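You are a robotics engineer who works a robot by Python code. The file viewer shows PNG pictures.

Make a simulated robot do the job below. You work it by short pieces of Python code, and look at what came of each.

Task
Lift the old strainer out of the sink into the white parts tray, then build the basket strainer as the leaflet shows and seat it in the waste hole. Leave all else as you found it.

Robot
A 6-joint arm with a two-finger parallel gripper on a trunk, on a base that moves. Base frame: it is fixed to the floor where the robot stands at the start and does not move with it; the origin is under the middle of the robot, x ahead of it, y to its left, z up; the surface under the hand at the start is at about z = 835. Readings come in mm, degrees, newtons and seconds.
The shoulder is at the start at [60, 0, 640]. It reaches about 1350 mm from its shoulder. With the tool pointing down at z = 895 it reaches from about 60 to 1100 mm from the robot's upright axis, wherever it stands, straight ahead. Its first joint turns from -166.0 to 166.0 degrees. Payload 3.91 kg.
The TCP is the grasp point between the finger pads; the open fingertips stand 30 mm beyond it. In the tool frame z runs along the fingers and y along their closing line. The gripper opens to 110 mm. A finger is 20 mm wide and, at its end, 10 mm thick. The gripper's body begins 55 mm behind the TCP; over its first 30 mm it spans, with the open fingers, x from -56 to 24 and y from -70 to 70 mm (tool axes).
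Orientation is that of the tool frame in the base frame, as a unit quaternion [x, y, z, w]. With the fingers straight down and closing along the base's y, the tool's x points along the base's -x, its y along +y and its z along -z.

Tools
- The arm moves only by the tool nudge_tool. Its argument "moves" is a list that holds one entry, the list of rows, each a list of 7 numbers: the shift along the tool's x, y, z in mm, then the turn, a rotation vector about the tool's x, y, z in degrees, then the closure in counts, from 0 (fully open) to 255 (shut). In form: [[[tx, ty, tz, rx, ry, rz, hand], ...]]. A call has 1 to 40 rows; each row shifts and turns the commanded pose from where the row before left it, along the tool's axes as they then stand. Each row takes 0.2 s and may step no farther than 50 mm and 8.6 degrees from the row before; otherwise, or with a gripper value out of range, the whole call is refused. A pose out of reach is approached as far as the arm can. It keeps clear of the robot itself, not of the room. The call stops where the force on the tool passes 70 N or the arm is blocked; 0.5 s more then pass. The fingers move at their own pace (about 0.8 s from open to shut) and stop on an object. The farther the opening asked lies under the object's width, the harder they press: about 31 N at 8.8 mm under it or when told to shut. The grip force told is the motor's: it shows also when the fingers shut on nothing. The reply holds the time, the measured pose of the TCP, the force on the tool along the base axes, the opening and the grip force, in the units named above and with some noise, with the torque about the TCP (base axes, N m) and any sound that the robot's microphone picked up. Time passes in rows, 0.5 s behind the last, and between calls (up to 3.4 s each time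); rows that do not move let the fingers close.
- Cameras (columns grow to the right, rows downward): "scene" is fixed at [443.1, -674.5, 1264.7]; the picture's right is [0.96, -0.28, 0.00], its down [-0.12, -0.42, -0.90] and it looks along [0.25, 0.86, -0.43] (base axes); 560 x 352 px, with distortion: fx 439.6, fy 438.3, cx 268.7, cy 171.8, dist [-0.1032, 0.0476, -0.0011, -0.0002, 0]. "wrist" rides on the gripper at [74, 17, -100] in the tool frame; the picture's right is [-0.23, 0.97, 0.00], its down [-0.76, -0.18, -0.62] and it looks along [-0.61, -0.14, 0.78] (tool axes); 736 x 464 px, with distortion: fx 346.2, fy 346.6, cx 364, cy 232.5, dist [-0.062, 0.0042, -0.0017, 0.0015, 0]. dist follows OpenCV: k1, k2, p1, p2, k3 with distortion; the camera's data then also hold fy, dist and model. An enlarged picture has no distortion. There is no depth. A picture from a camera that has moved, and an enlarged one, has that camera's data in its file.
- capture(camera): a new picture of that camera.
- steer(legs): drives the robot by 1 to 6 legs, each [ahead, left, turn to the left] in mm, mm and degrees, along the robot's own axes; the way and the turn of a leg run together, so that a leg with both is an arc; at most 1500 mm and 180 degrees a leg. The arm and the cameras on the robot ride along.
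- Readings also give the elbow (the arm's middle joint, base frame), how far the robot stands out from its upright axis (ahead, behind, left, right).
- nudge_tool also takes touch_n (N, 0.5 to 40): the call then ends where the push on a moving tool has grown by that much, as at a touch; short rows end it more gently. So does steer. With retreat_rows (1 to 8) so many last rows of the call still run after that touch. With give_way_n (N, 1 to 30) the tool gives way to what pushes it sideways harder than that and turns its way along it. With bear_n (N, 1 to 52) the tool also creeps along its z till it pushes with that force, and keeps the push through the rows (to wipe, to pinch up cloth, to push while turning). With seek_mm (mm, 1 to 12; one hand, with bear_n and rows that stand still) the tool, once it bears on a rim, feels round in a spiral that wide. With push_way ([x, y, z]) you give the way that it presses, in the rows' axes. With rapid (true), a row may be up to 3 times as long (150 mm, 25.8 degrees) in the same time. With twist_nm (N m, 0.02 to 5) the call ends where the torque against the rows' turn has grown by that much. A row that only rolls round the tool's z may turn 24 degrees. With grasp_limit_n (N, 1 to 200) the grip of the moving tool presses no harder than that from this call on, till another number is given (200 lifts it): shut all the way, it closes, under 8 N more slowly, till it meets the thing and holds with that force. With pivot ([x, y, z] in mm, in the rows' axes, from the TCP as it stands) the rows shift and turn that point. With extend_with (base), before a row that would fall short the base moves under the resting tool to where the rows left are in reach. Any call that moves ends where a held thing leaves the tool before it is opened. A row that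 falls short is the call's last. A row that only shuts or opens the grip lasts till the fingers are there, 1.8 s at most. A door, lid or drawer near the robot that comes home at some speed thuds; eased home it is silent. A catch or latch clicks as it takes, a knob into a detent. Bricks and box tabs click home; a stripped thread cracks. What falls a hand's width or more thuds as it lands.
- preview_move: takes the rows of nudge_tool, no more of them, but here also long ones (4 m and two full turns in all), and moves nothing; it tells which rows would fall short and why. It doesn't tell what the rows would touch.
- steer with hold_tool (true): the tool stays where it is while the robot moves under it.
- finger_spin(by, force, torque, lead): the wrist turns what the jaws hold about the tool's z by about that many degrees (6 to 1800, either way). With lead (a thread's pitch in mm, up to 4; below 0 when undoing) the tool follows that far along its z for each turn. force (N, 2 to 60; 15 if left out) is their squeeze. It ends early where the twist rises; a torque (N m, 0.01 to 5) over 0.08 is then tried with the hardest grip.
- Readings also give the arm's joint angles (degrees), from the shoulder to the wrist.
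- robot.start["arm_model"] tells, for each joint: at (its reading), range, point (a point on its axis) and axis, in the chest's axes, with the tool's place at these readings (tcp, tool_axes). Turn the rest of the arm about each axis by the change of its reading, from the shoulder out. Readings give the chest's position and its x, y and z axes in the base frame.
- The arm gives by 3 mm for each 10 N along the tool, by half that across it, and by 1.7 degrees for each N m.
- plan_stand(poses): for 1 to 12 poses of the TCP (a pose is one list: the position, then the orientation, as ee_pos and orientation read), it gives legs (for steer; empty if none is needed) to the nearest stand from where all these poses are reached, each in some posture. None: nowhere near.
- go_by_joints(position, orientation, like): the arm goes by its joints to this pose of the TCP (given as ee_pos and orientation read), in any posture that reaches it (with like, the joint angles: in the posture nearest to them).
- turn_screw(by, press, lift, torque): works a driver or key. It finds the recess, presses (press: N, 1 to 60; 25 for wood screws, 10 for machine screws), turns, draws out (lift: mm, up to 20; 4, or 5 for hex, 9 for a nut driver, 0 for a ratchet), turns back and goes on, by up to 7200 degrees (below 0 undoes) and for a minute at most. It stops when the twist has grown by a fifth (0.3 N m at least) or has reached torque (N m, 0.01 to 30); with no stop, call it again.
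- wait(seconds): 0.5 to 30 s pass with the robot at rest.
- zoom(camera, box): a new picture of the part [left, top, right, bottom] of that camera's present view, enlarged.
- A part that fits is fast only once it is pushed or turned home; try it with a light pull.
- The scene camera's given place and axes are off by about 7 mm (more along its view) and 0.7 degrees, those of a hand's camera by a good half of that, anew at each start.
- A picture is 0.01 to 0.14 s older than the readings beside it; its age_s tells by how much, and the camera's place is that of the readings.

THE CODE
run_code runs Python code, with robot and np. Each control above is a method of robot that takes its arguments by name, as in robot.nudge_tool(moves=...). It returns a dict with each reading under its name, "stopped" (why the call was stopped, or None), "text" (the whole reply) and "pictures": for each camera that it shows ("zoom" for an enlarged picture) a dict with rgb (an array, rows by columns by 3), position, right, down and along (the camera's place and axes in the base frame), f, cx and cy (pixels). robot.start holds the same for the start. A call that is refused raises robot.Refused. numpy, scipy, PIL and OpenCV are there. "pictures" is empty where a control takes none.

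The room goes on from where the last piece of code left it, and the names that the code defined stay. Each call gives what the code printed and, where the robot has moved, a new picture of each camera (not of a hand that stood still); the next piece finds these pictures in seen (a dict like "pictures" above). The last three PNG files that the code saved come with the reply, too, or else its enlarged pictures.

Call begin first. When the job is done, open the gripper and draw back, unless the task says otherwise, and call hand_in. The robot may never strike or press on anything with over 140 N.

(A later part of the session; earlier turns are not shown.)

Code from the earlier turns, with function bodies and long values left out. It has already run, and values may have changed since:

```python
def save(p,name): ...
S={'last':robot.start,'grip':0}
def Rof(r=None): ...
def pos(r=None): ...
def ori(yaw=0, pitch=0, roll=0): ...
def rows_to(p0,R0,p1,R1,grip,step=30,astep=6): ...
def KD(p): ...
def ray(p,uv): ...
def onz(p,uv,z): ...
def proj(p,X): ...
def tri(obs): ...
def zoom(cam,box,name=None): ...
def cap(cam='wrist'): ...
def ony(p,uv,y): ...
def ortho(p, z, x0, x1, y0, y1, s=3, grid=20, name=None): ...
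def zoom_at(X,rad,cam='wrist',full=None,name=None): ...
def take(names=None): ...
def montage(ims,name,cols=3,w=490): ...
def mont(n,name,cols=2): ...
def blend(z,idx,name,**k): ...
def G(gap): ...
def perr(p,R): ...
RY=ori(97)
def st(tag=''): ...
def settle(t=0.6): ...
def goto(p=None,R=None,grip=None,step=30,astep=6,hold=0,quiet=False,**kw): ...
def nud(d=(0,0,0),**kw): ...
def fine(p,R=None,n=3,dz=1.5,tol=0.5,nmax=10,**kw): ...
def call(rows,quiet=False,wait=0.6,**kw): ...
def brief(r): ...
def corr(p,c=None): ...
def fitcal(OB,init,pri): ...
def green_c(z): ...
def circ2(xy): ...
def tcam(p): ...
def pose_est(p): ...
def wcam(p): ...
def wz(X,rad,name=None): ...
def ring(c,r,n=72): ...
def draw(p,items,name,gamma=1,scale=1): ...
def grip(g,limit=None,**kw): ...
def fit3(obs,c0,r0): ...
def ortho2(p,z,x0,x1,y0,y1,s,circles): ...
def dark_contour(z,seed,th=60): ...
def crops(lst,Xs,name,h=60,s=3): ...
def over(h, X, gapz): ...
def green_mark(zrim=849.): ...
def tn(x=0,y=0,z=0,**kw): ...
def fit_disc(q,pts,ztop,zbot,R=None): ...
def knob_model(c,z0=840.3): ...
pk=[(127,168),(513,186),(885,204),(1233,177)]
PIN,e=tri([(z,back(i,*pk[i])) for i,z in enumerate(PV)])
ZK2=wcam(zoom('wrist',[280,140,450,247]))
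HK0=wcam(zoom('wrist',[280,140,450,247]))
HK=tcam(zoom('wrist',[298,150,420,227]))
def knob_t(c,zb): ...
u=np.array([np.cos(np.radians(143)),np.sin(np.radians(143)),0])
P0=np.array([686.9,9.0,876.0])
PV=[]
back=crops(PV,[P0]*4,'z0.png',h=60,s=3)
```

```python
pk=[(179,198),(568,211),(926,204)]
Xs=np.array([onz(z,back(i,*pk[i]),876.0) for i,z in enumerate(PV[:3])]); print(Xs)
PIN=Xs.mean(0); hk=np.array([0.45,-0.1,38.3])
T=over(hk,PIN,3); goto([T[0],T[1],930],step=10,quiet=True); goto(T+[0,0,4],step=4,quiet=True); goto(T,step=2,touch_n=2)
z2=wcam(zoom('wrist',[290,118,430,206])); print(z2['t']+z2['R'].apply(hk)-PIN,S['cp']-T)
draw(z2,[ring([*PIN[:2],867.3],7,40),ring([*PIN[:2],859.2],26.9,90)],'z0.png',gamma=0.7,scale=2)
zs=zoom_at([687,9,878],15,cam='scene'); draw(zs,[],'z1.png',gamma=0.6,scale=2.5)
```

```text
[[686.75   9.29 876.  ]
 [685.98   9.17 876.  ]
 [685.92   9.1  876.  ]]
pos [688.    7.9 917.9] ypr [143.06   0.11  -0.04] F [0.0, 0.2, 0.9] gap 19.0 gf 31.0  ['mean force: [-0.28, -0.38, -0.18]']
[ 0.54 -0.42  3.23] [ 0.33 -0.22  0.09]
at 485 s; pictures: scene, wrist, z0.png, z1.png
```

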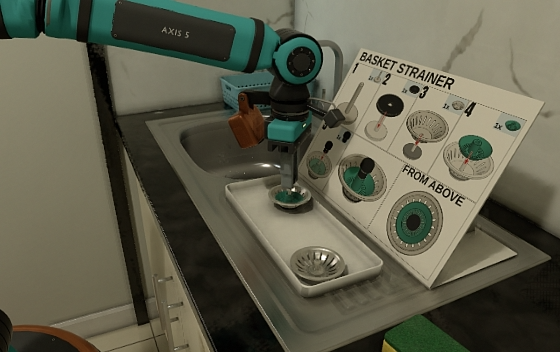

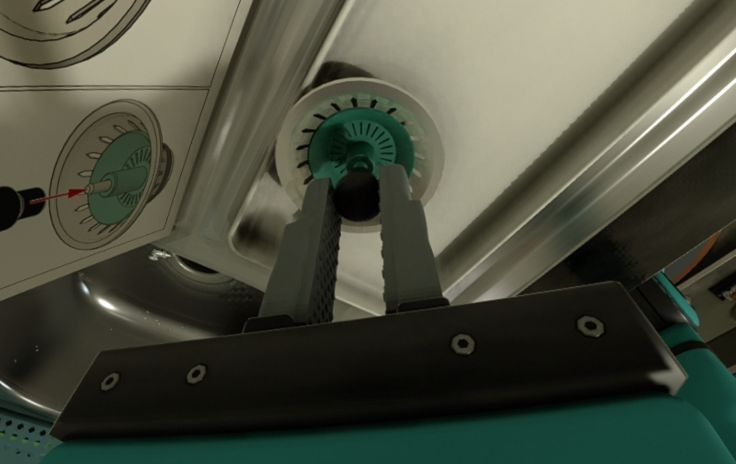

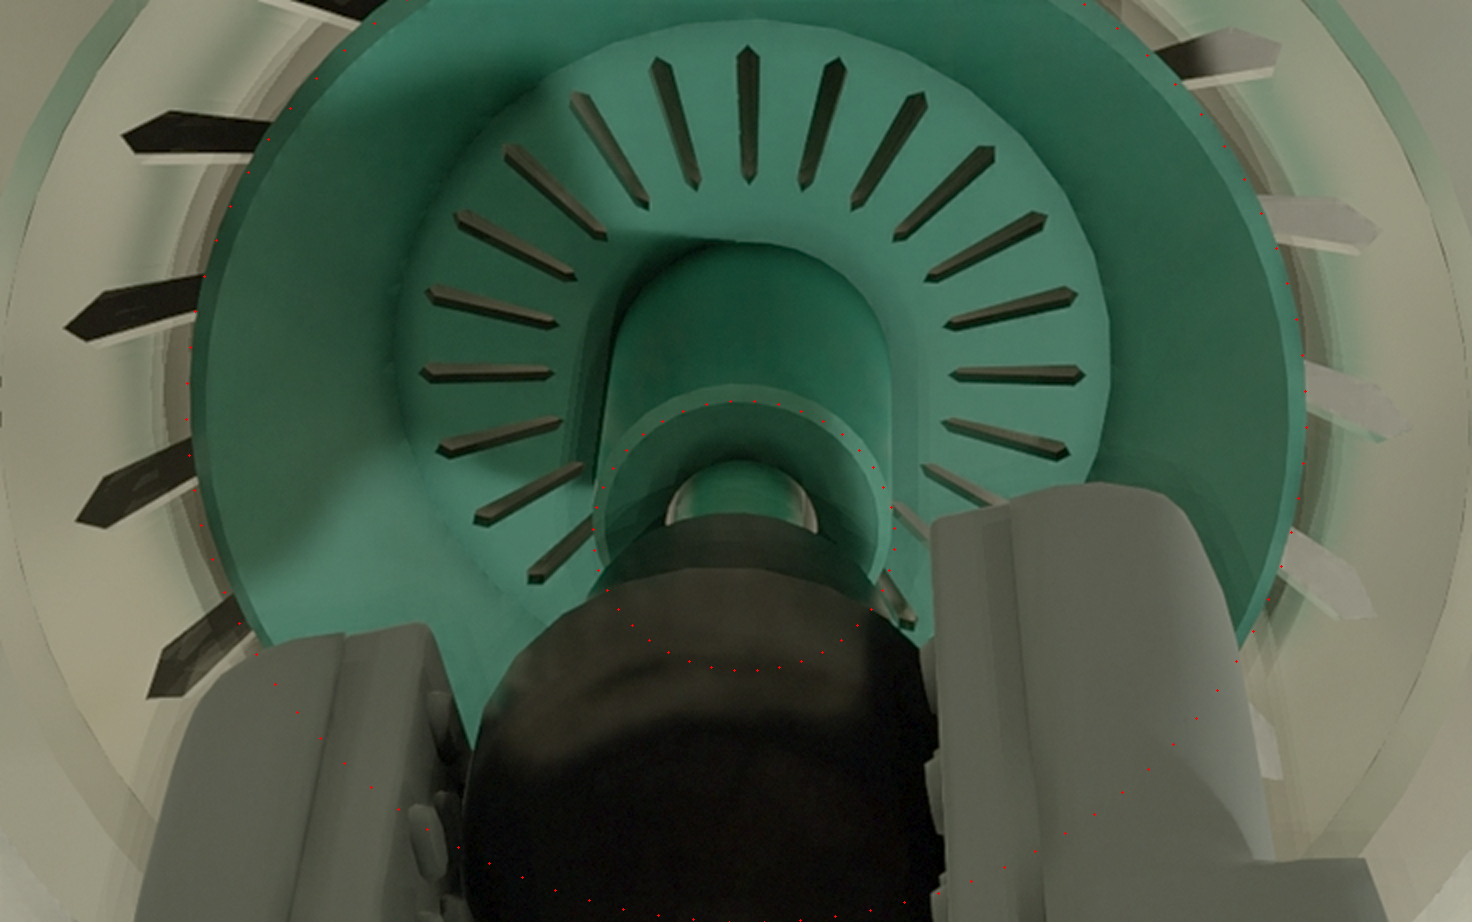

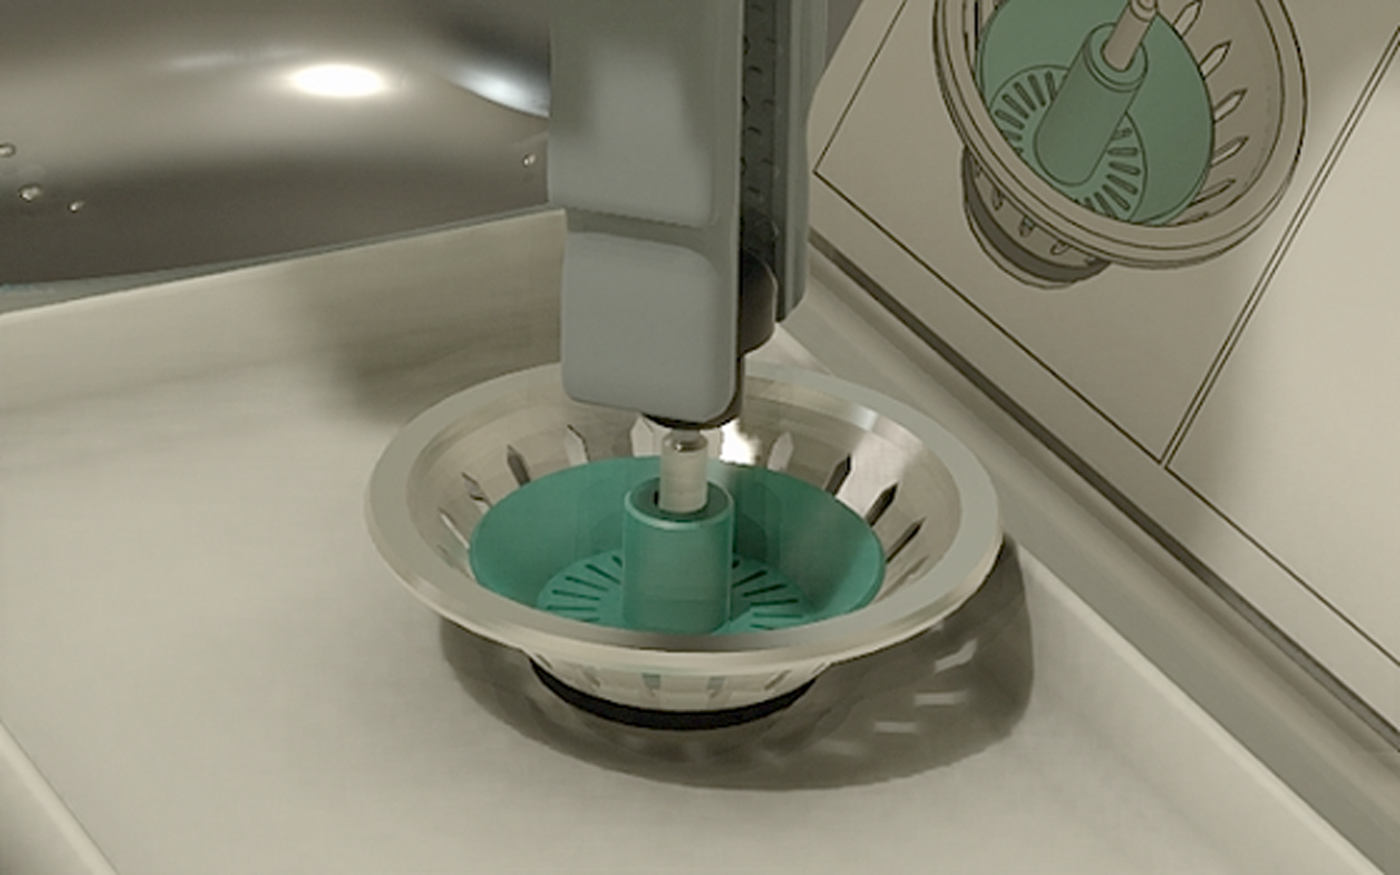

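```python
call([[-0.5,0,0.6,0,0,0,255]]+[[0,0,0.7,0,0,0,255]]*20,touch_n=3)
z2=wcam(zoom('wrist',[290,118,430,206])); print(z2['t']+z2['R'].apply(hk)-PIN)
draw(z2,[],'z0.png',gamma=0.7)
zs=zoom_at([687,9,878],15,cam='scene'); draw(zs,[],'z1.png',gamma=0.6,scale=2.5)
```

```text
pos [684.1  10.2 903. ] ypr [143.06   0.22  -0.07] F [0.5, -0.3, 2.4] gap 19.0 gf 31.3  ['mean force: [0.47, -0.21, 2.61]']
[ -1.58   0.02 -10.58]
at 490 s; pictures: scene, wrist, z0.png, z1.png
```

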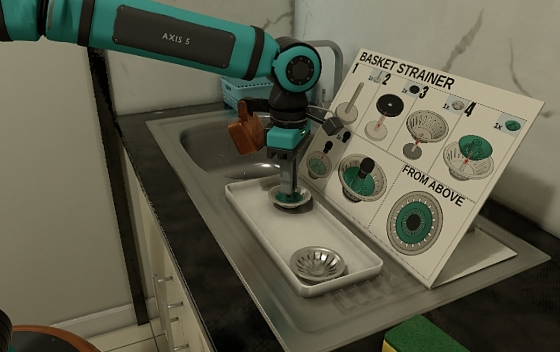

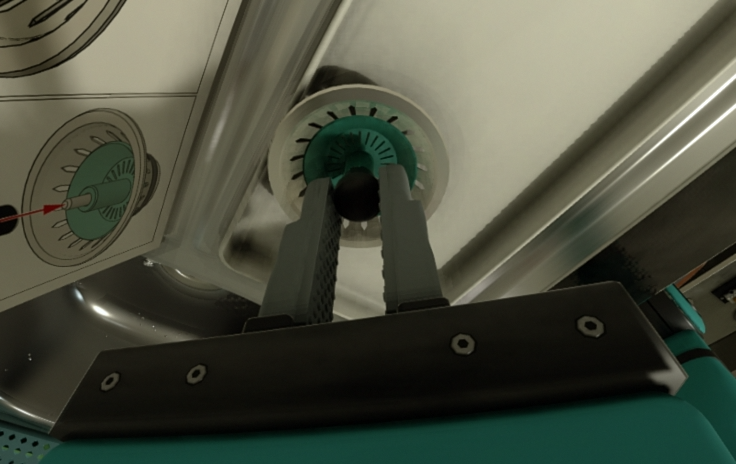

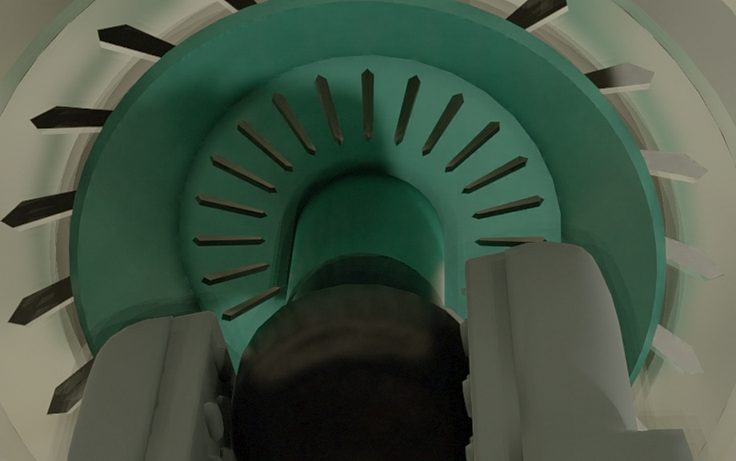

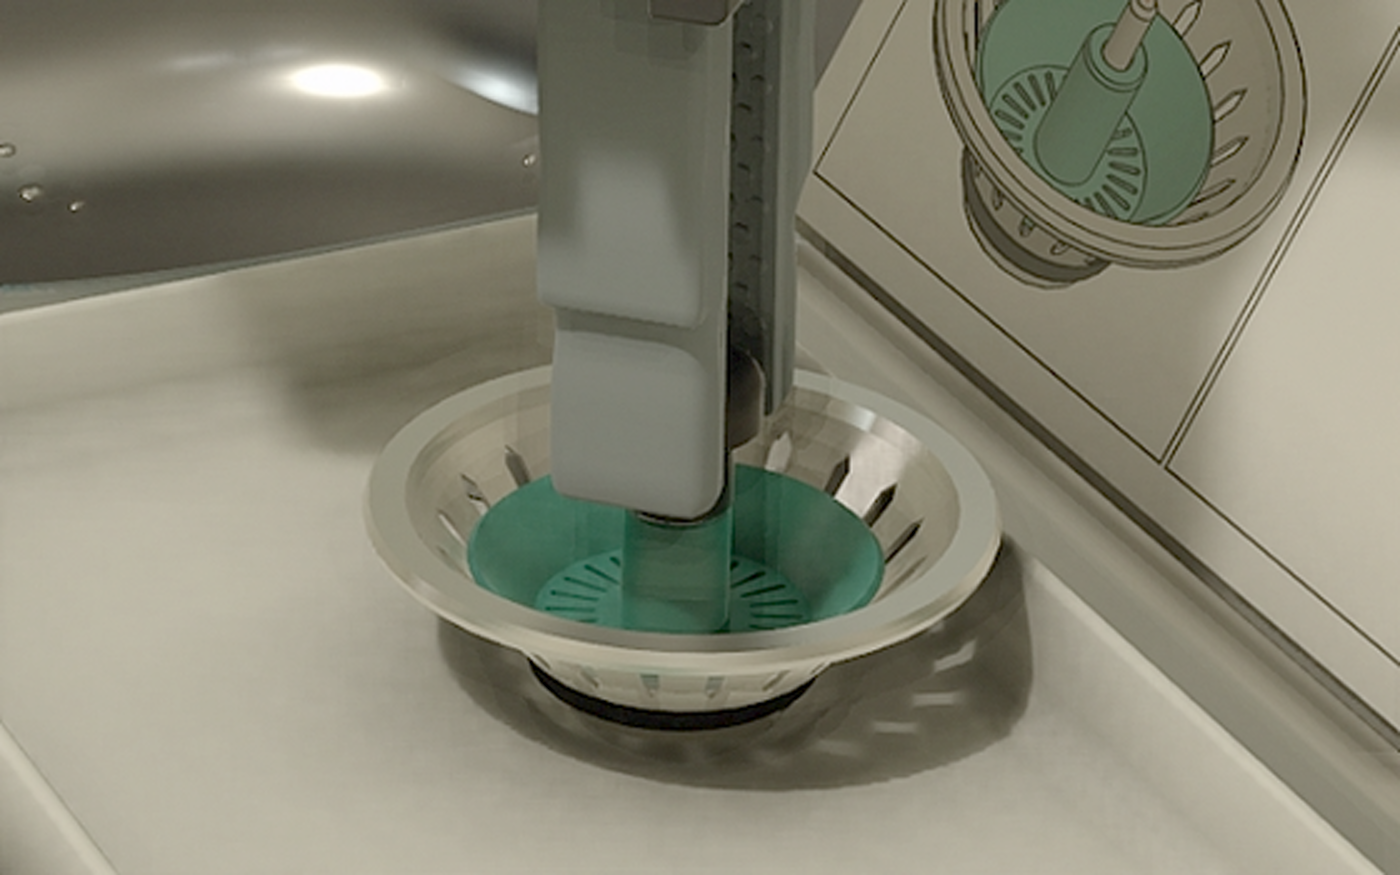

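```python
for i in range(6):
    r=call([[0,0,0.5,0,0,0,255]]*2)
    if r['ft_force'][2]>20: break
print(S['raw']['text'])
zs=zoom_at([687,9,878],15,cam='scene'); draw(zs,[],'z1.png',gamma=0.6,scale=2.5)
```

```text
pos [685.1  10.4 905.6] ypr [143.06   0.11  -0.04] F [-0.4, -0.6, 3.7] gap 19.0 gf 31.1  ['mean force: [-0.91, -0.33, 4.03]', 'heard: snap']
pos [685.1  10.5 905.5] ypr [143.06   0.22  -0.07] F [0.6, 0.1, 7.7] gap 19.0 gf 31.1  ['mean force: [-0.1, -0.47, 7.58]']
pos [684.9  10.2 905.5] ypr [143.06   0.14  -0.29] F [0.6, 0.4, 10.2] gap 19.0 gf 30.9  ['mean force: [0.49, 1.21, 10.38]']
pos [684.9  10.3 905.4] ypr [143.06   0.22  -0.07] F [0.4, -0.8, 12.4] gap 19.0 gf 31.0  ['mean force: [0.26, -0.32, 12.93]']
pos [684.8  10.1 905.4] ypr [143.06   0.14  -0.29] F [0.4, 0.4, 15.3] gap 19.0 gf 31.1  ['mean force: [0.16, 1.18, 15.13]']
pos [684.9  10.2 905.3] ypr [143.17   0.33  -0.11] F [-0.6, 0.0, 17.6] gap 19.0 gf 30.8  ['mean force: [-0.08, -0.3, 17.61]']
clock: 496.5
ee_pos: [684.9, 10.2, 905.3]
orientation: [0.949, -0.316, 0.003, 0.0]
ft_force: [0.1, -0.6, 16.3]
torque: [0.0, -0.02, -0.01]
finger_gap: 19.0
gripper_force: 30.6
joint angles: [-0.9, 3.8, 0.0, 103.3, -0.1, 72.5, -142.1]
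elbow: [144.8, 0.7, 1229.5]
joints allow a turn about the tool's z of: [310.0, -30.0]
robot x, y, heading: [0.8, 2.3, -0.2]
stands out: [757.0, 305.0, 305.0, 305.0]
chest position: [60.9, -0.5, 639.5]
chest axes: [[1.0, -0.0001, -0.0022], [0.0001, 1.0, 0.0], [0.0022, 0.0, 1.0]]
at 497 s; pictures: scene, wrist, z1.png
```

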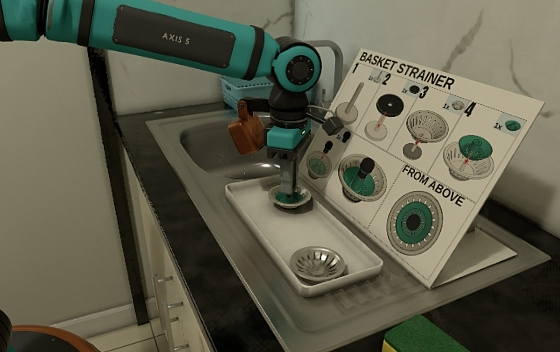

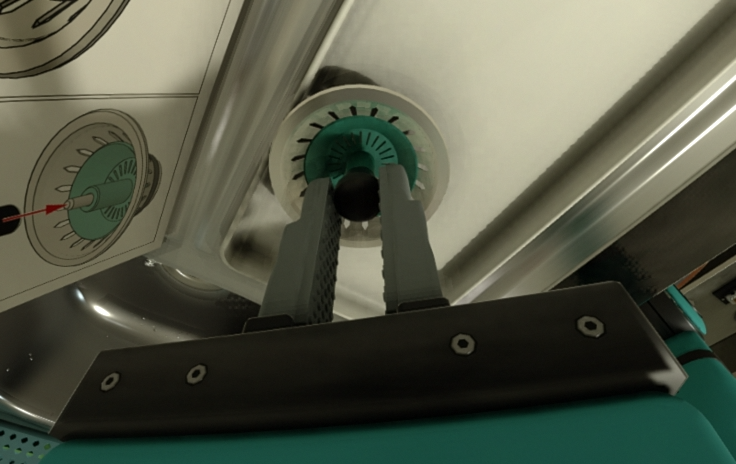

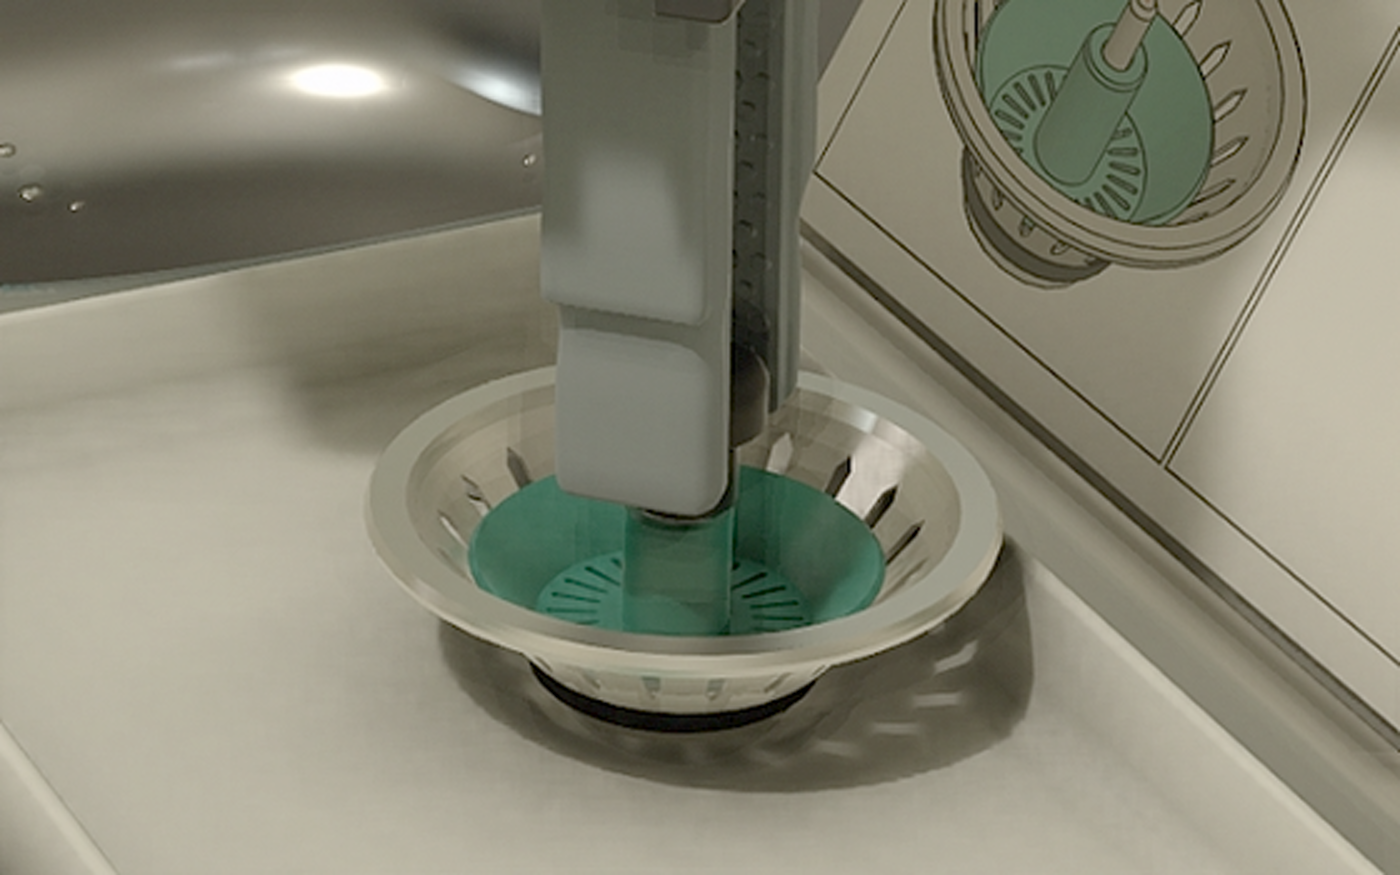

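```python
nud((0,0,14),step=1)
zs=zoom_at([687,9,878],15,cam='scene'); draw(zs,[],'z0.png',gamma=0.6,scale=2)
```

```text
pos [685.4  11.2 911.3] ypr [143.06   0.     0.  ] F [0.8, 0.1, -1.2] gap 19.0 gf 31.1  ['mean force: [0.22, 0.17, -0.84]']
at 501 s; pictures: scene, wrist, z0.png
```

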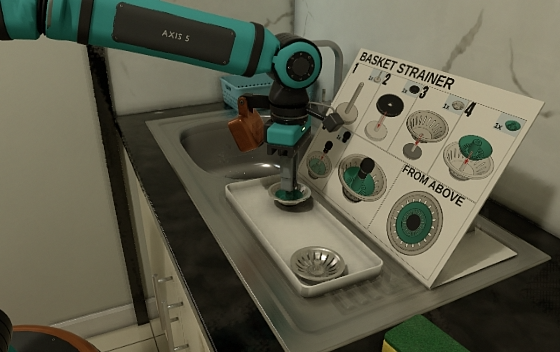

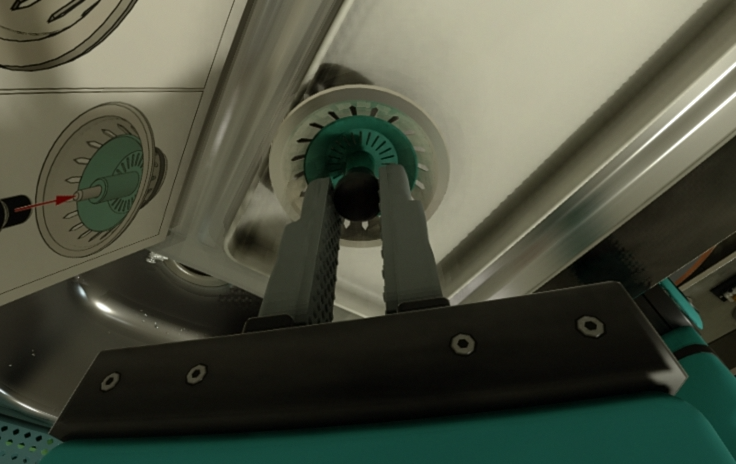

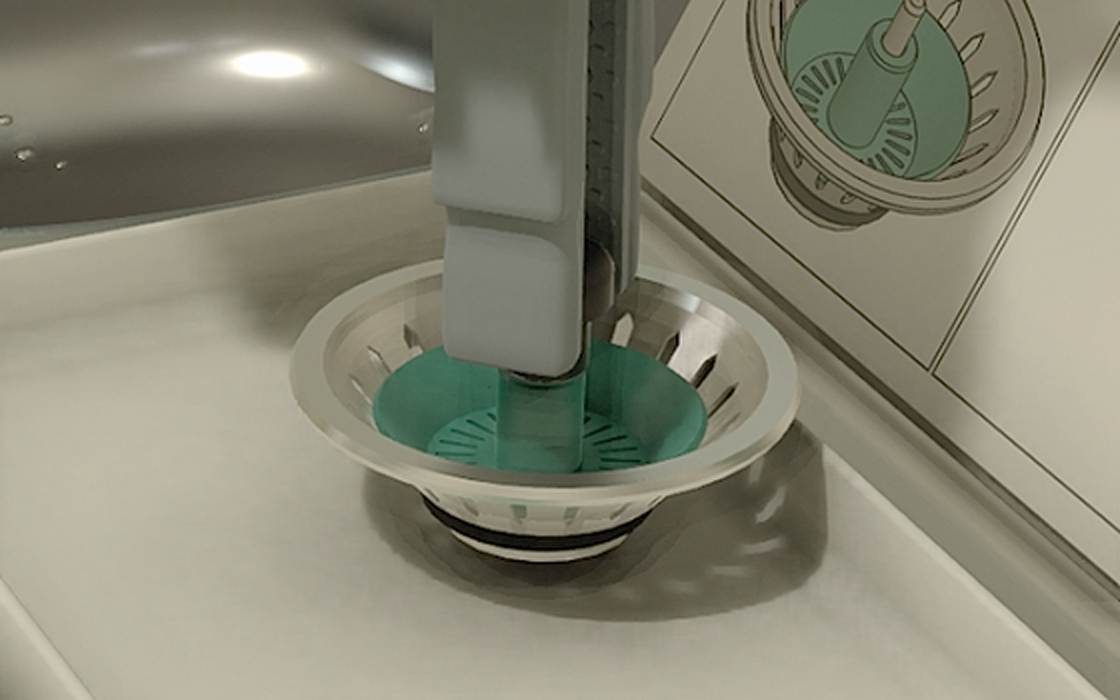

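```python
goto([680,11,960],step=8,quiet=True)
goto([660,11,990],RY,step=12,astep=5,quiet=True)
zs=zoom_at(pos()-[0,0,42],30,cam='scene'); draw(zs,[],'z0.png',gamma=0.7,scale=2)
HA=tcam(zoom('wrist',[220,70,500,246])); draw(HA,[ring([0.45,-0.1,38],40.3,90)],'z1.png',scale=2)
goto([648,355,990],step=18,quiet=True)
goto([650,380,790],step=12,touch_n=8,quiet=True)
goto([690,410,775],step=12,touch_n=8)
ZD2=wz([700,363.8,635],56); draw(ZD2,[ring([700,363.8,641],42,90)],'z2.png',gamma=0.6,scale=2)
```

```text
pos [690.1 410.  774.8] ypr [97.06  0.08  0.09] F [0.0, 0.1, -0.8] gap 19.2 gf 31.1  ['mean force: [-0.24, 0.35, -0.63]']
at 524 s; pictures: scene, wrist, z0.png, z1.png, z2.png
```

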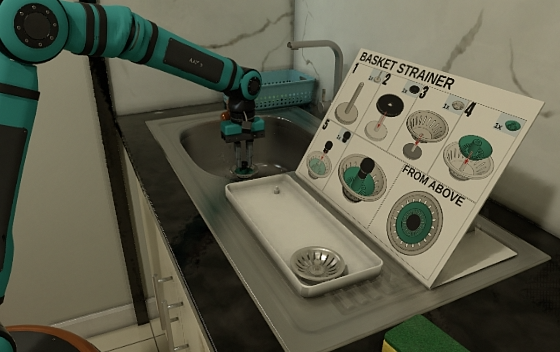

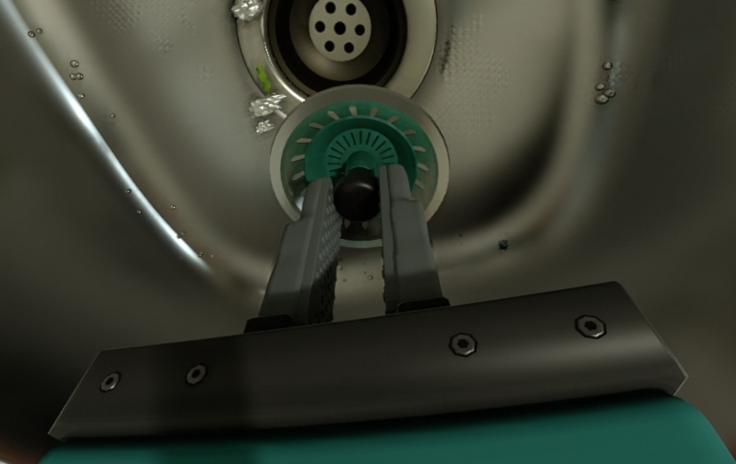

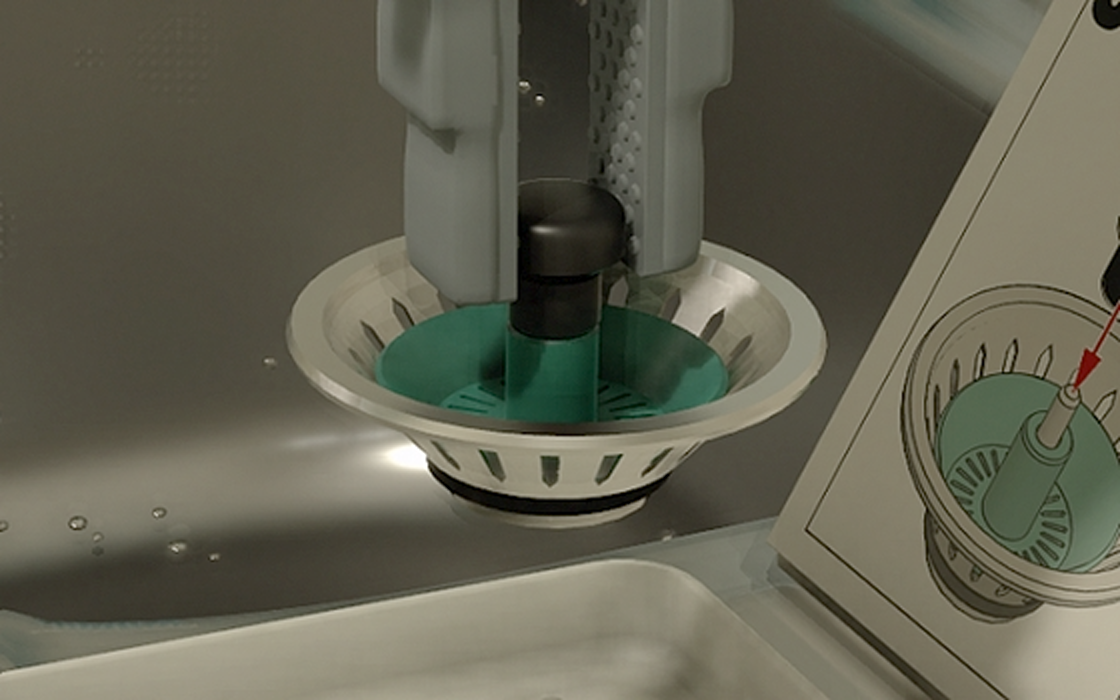

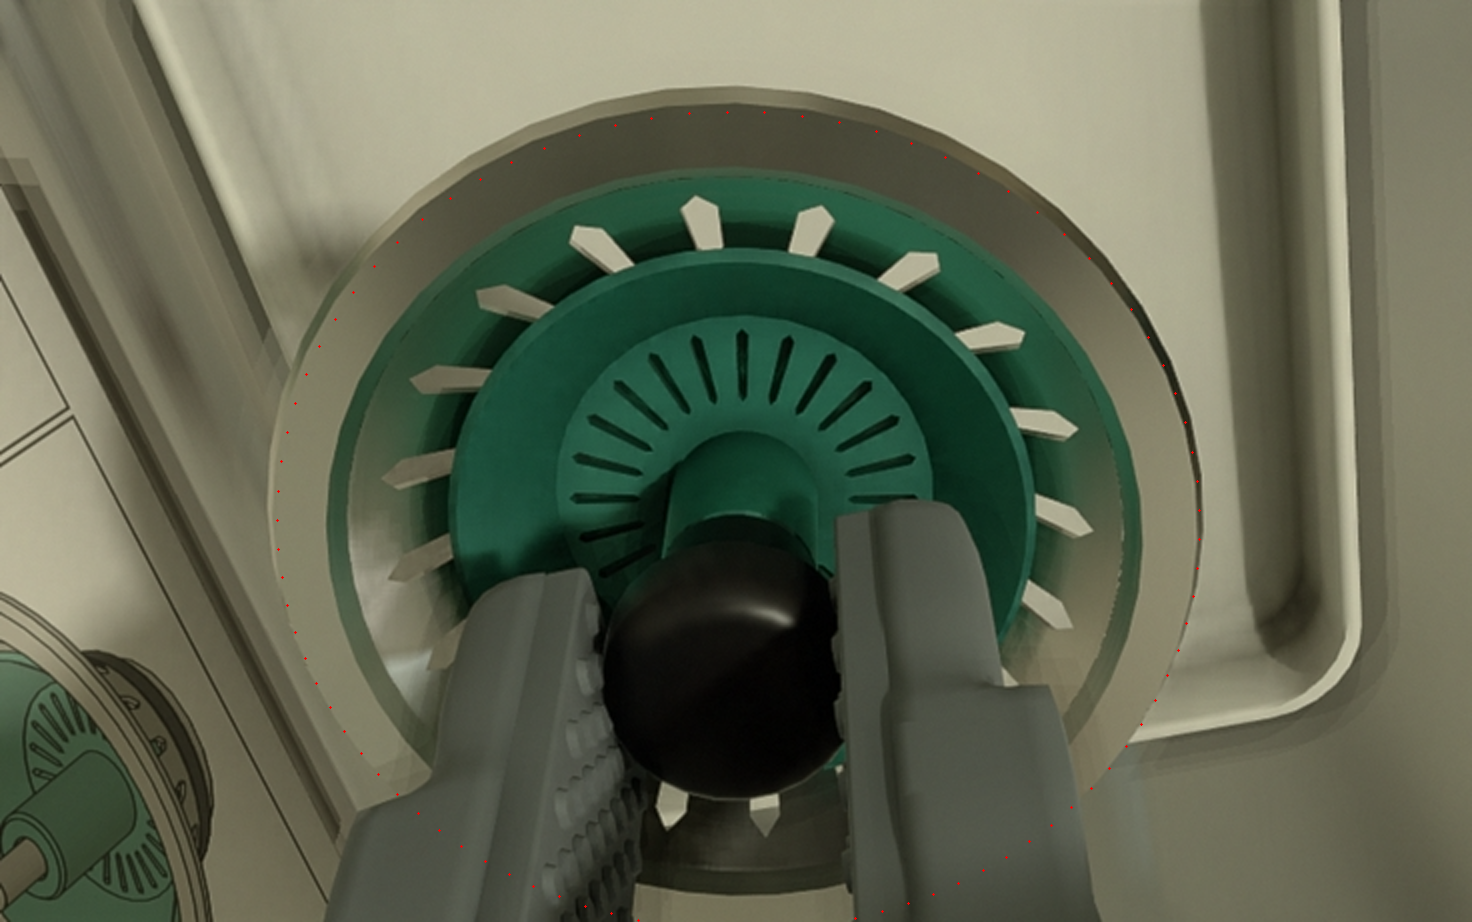

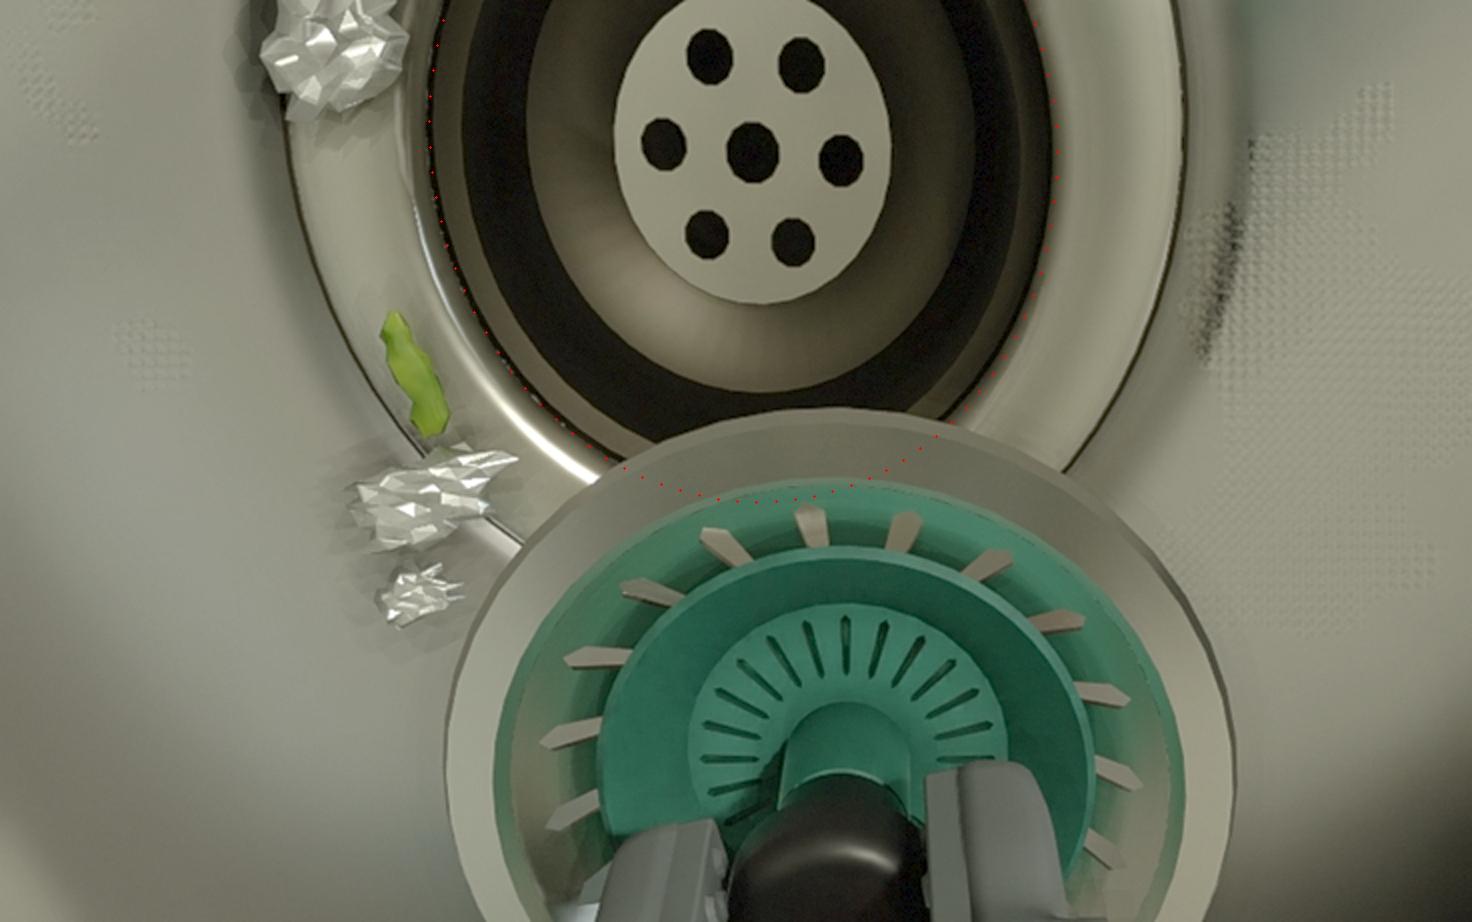

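```python
ha=np.array([1.1,-0.2,38.5]); DR=np.array([700.2,363.8,641.])
T=over(ha,DR,0); print(T)
goto([T[0],T[1],735],step=12,touch_n=6,quiet=True)
goto([T[0],T[1],700],step=5,touch_n=3,quiet=True)
goto([T[0],T[1],690],step=1.5,touch_n=3)
z2=wcam(zoom('wrist',[200,40,520,242])); print(z2['t']+z2['R'].apply(ha)-DR); draw(z2,[ring(DR,42,90)],'z0.png',gamma=0.7,scale=2)
```

```text
[699.92 364.92 679.5 ]
pos [700.1 363.8 690.1] ypr [97.06  0.08  0.09] F [0.3, 0.4, -0.8] gap 19.2 gf 31.1  ['mean force: [0.47, 0.02, -0.78]']
[ 0.82 -0.81 11.07]
at 533 s; pictures: scene, wrist, z0.png
```

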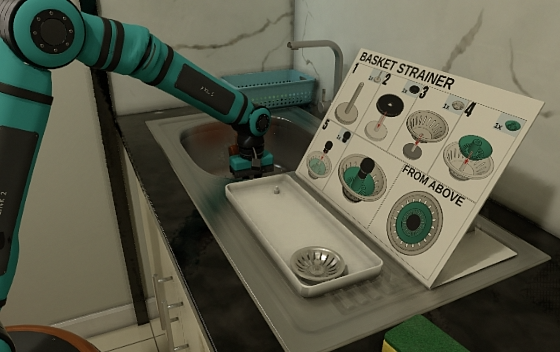

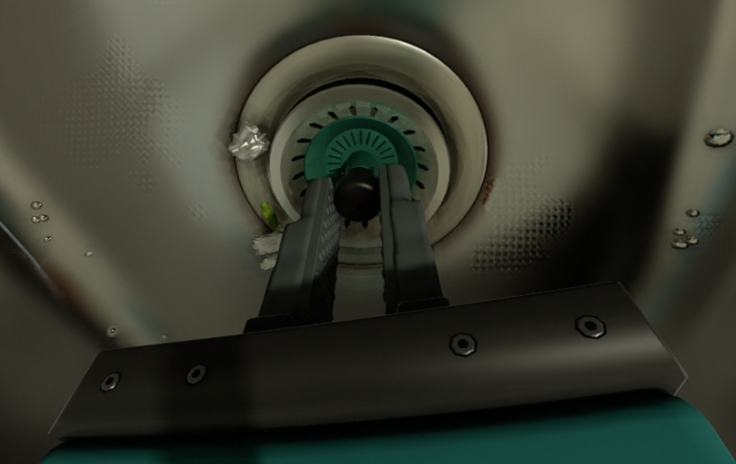

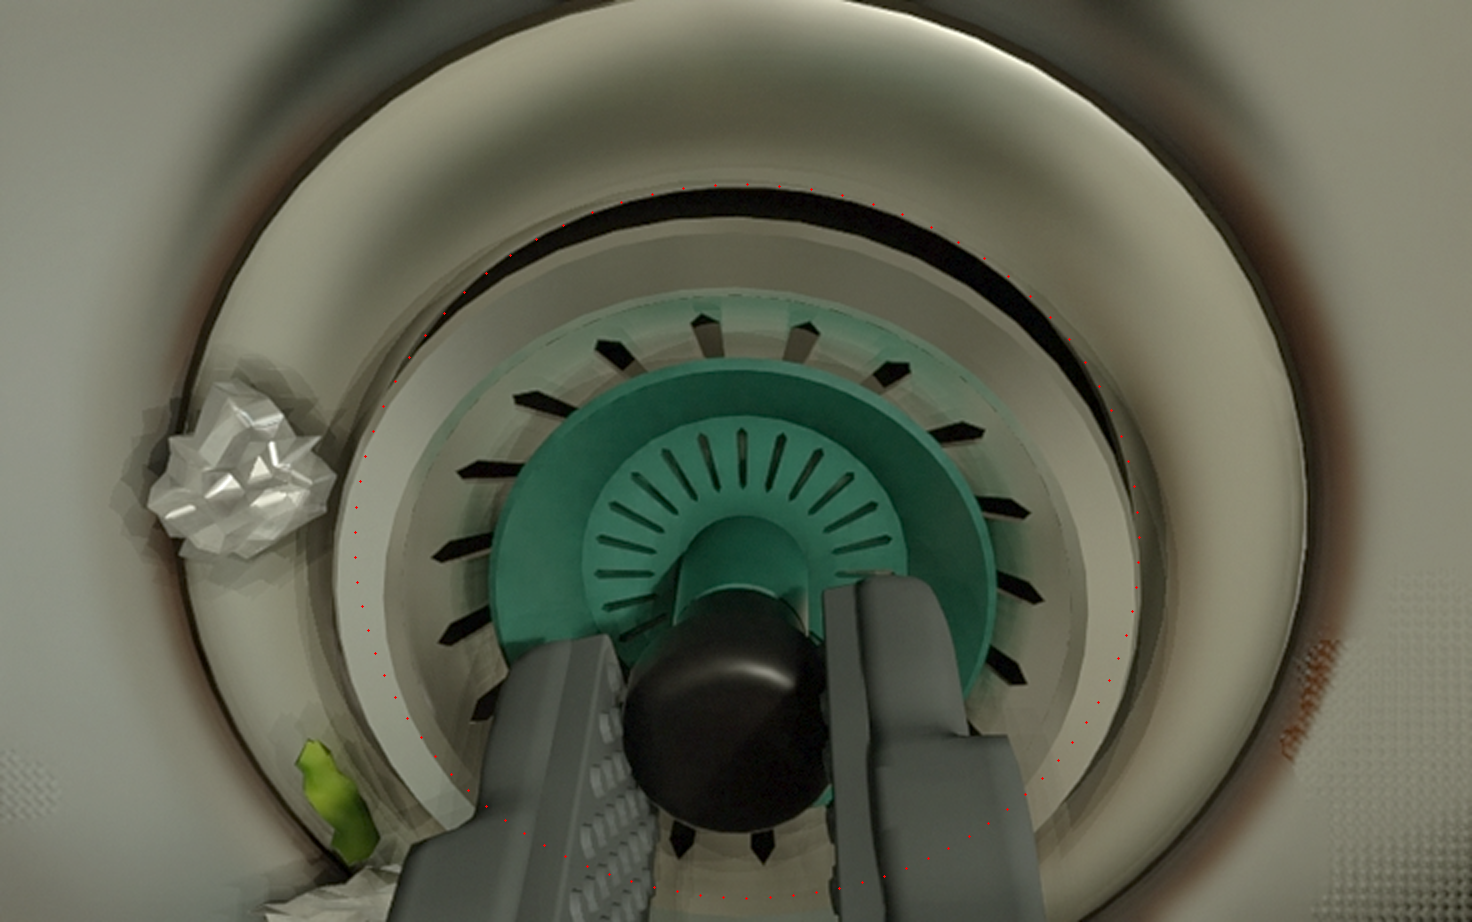

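```python
goto([699.6,365.3,668],step=0.8,touch_n=3)
z2=wcam(zoom('wrist',[200,50,520,252])); print(z2['t']+z2['R'].apply(ha)-DR); draw(z2,[],'z0.png',gamma=0.7,scale=2)
```

```text
pos [700.  363.8 678.1] ypr [97.06  0.08  0.09] F [-1.0, -0.2, 0.1] gap 19.2 gf 30.9 STOP stopped in row 17: the force on the tool changed by as much as was asked; the commanded po ['mean force: [0.4, -0.11, -0.7]']
[ 0.44 -0.74 -1.6 ]
at 538 s; pictures: scene, wrist, z0.png
```

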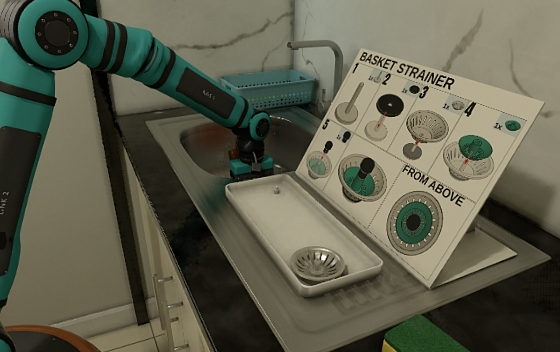

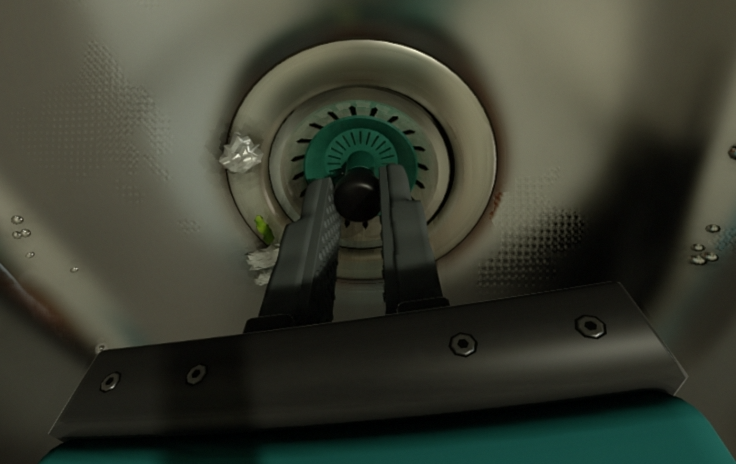

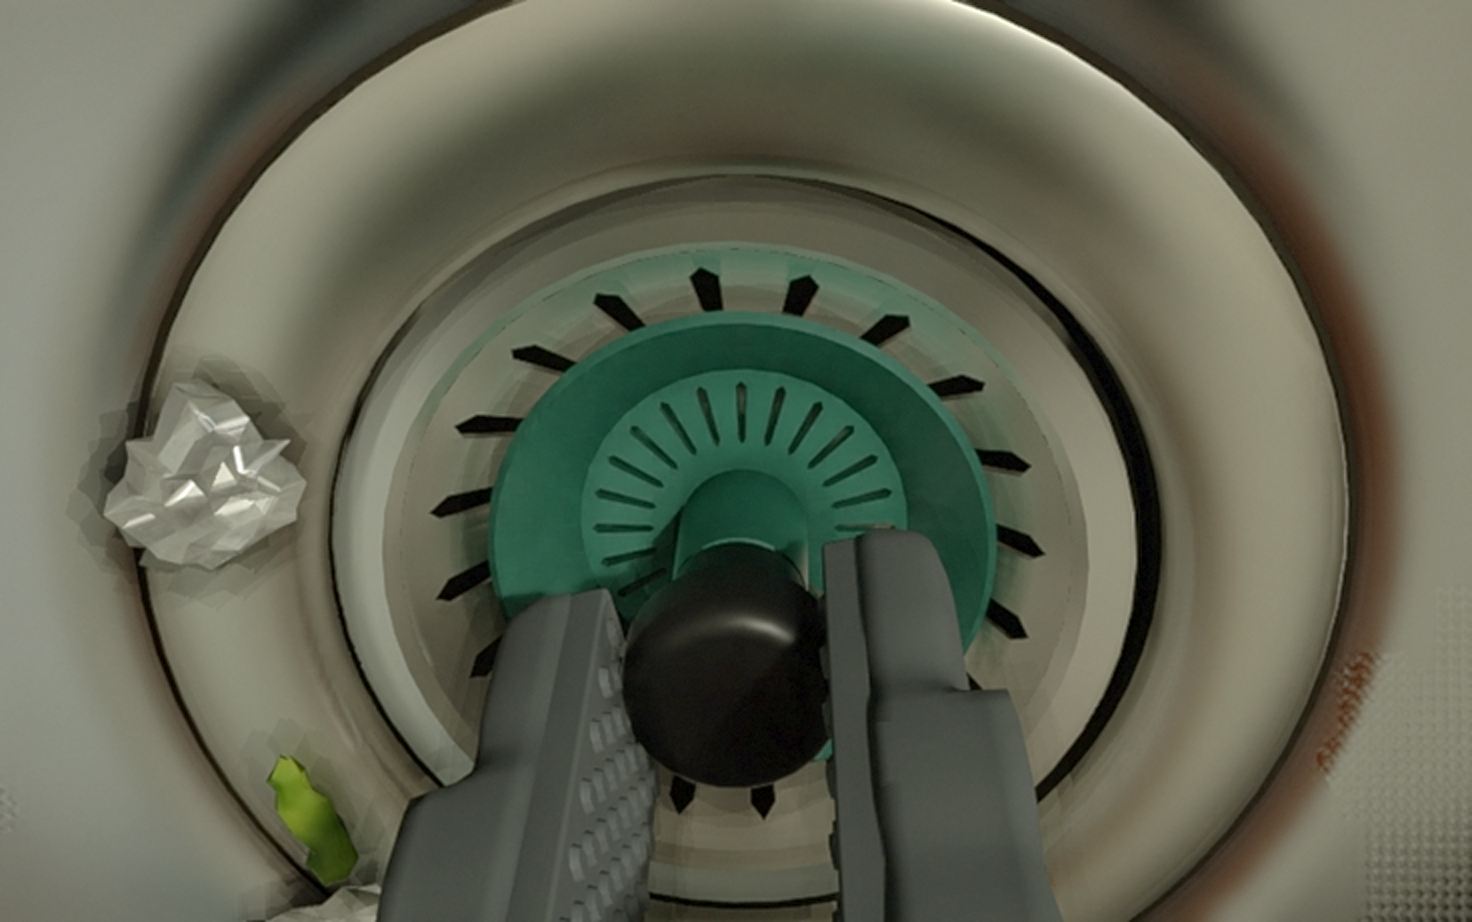

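```python
nud((-0.9,0,0.3))
for i in range(5):
    r=call([[0,0,0.5,0,0,0,255]]*2)
    if r['ft_force'][2]>8: break
z2=wcam(zoom('wrist',[200,50,520,252])); print(z2['t']+z2['R'].apply(ha)-DR); draw(z2,[],'z0.png',gamma=0.7,scale=2)
```

```text
pos [699.5 365.  677.5] ypr [97.06  0.08  0.09] F [0.0, 0.3, -0.8] gap 19.2 gf 30.8  ['mean force: [0.06, -0.11, -0.81]']
pos [698.9 364.3 678.8] ypr [97.06  0.16  0.01] F [0.1, -1.4, 1.2] gap 19.2 gf 31.0  ['mean force: [-0.11, -0.91, 1.45]']
pos [699.1 364.3 678.8] ypr [97.06 -0.01  0.16] F [-0.9, 0.0, 4.6] gap 19.2 gf 31.4  ['mean force: [-0.88, -0.24, 3.72]']
pos [698.7 363.9 678.6] ypr [97.13  0.    0.  ] F [1.0, 1.2, 5.7] gap 19.2 gf 30.8  ['mean force: [0.53, 1.79, 6.13]']
pos [699.  363.9 678.6] ypr [97.13 -0.08 -0.09] F [-1.5, -0.2, 9.7] gap 19.2 gf 30.9  ['mean force: [-1.55, 0.44, 8.52]']
[-0.2  -0.38 -1.16]
at 543 s; pictures: scene, wrist, z0.png
```

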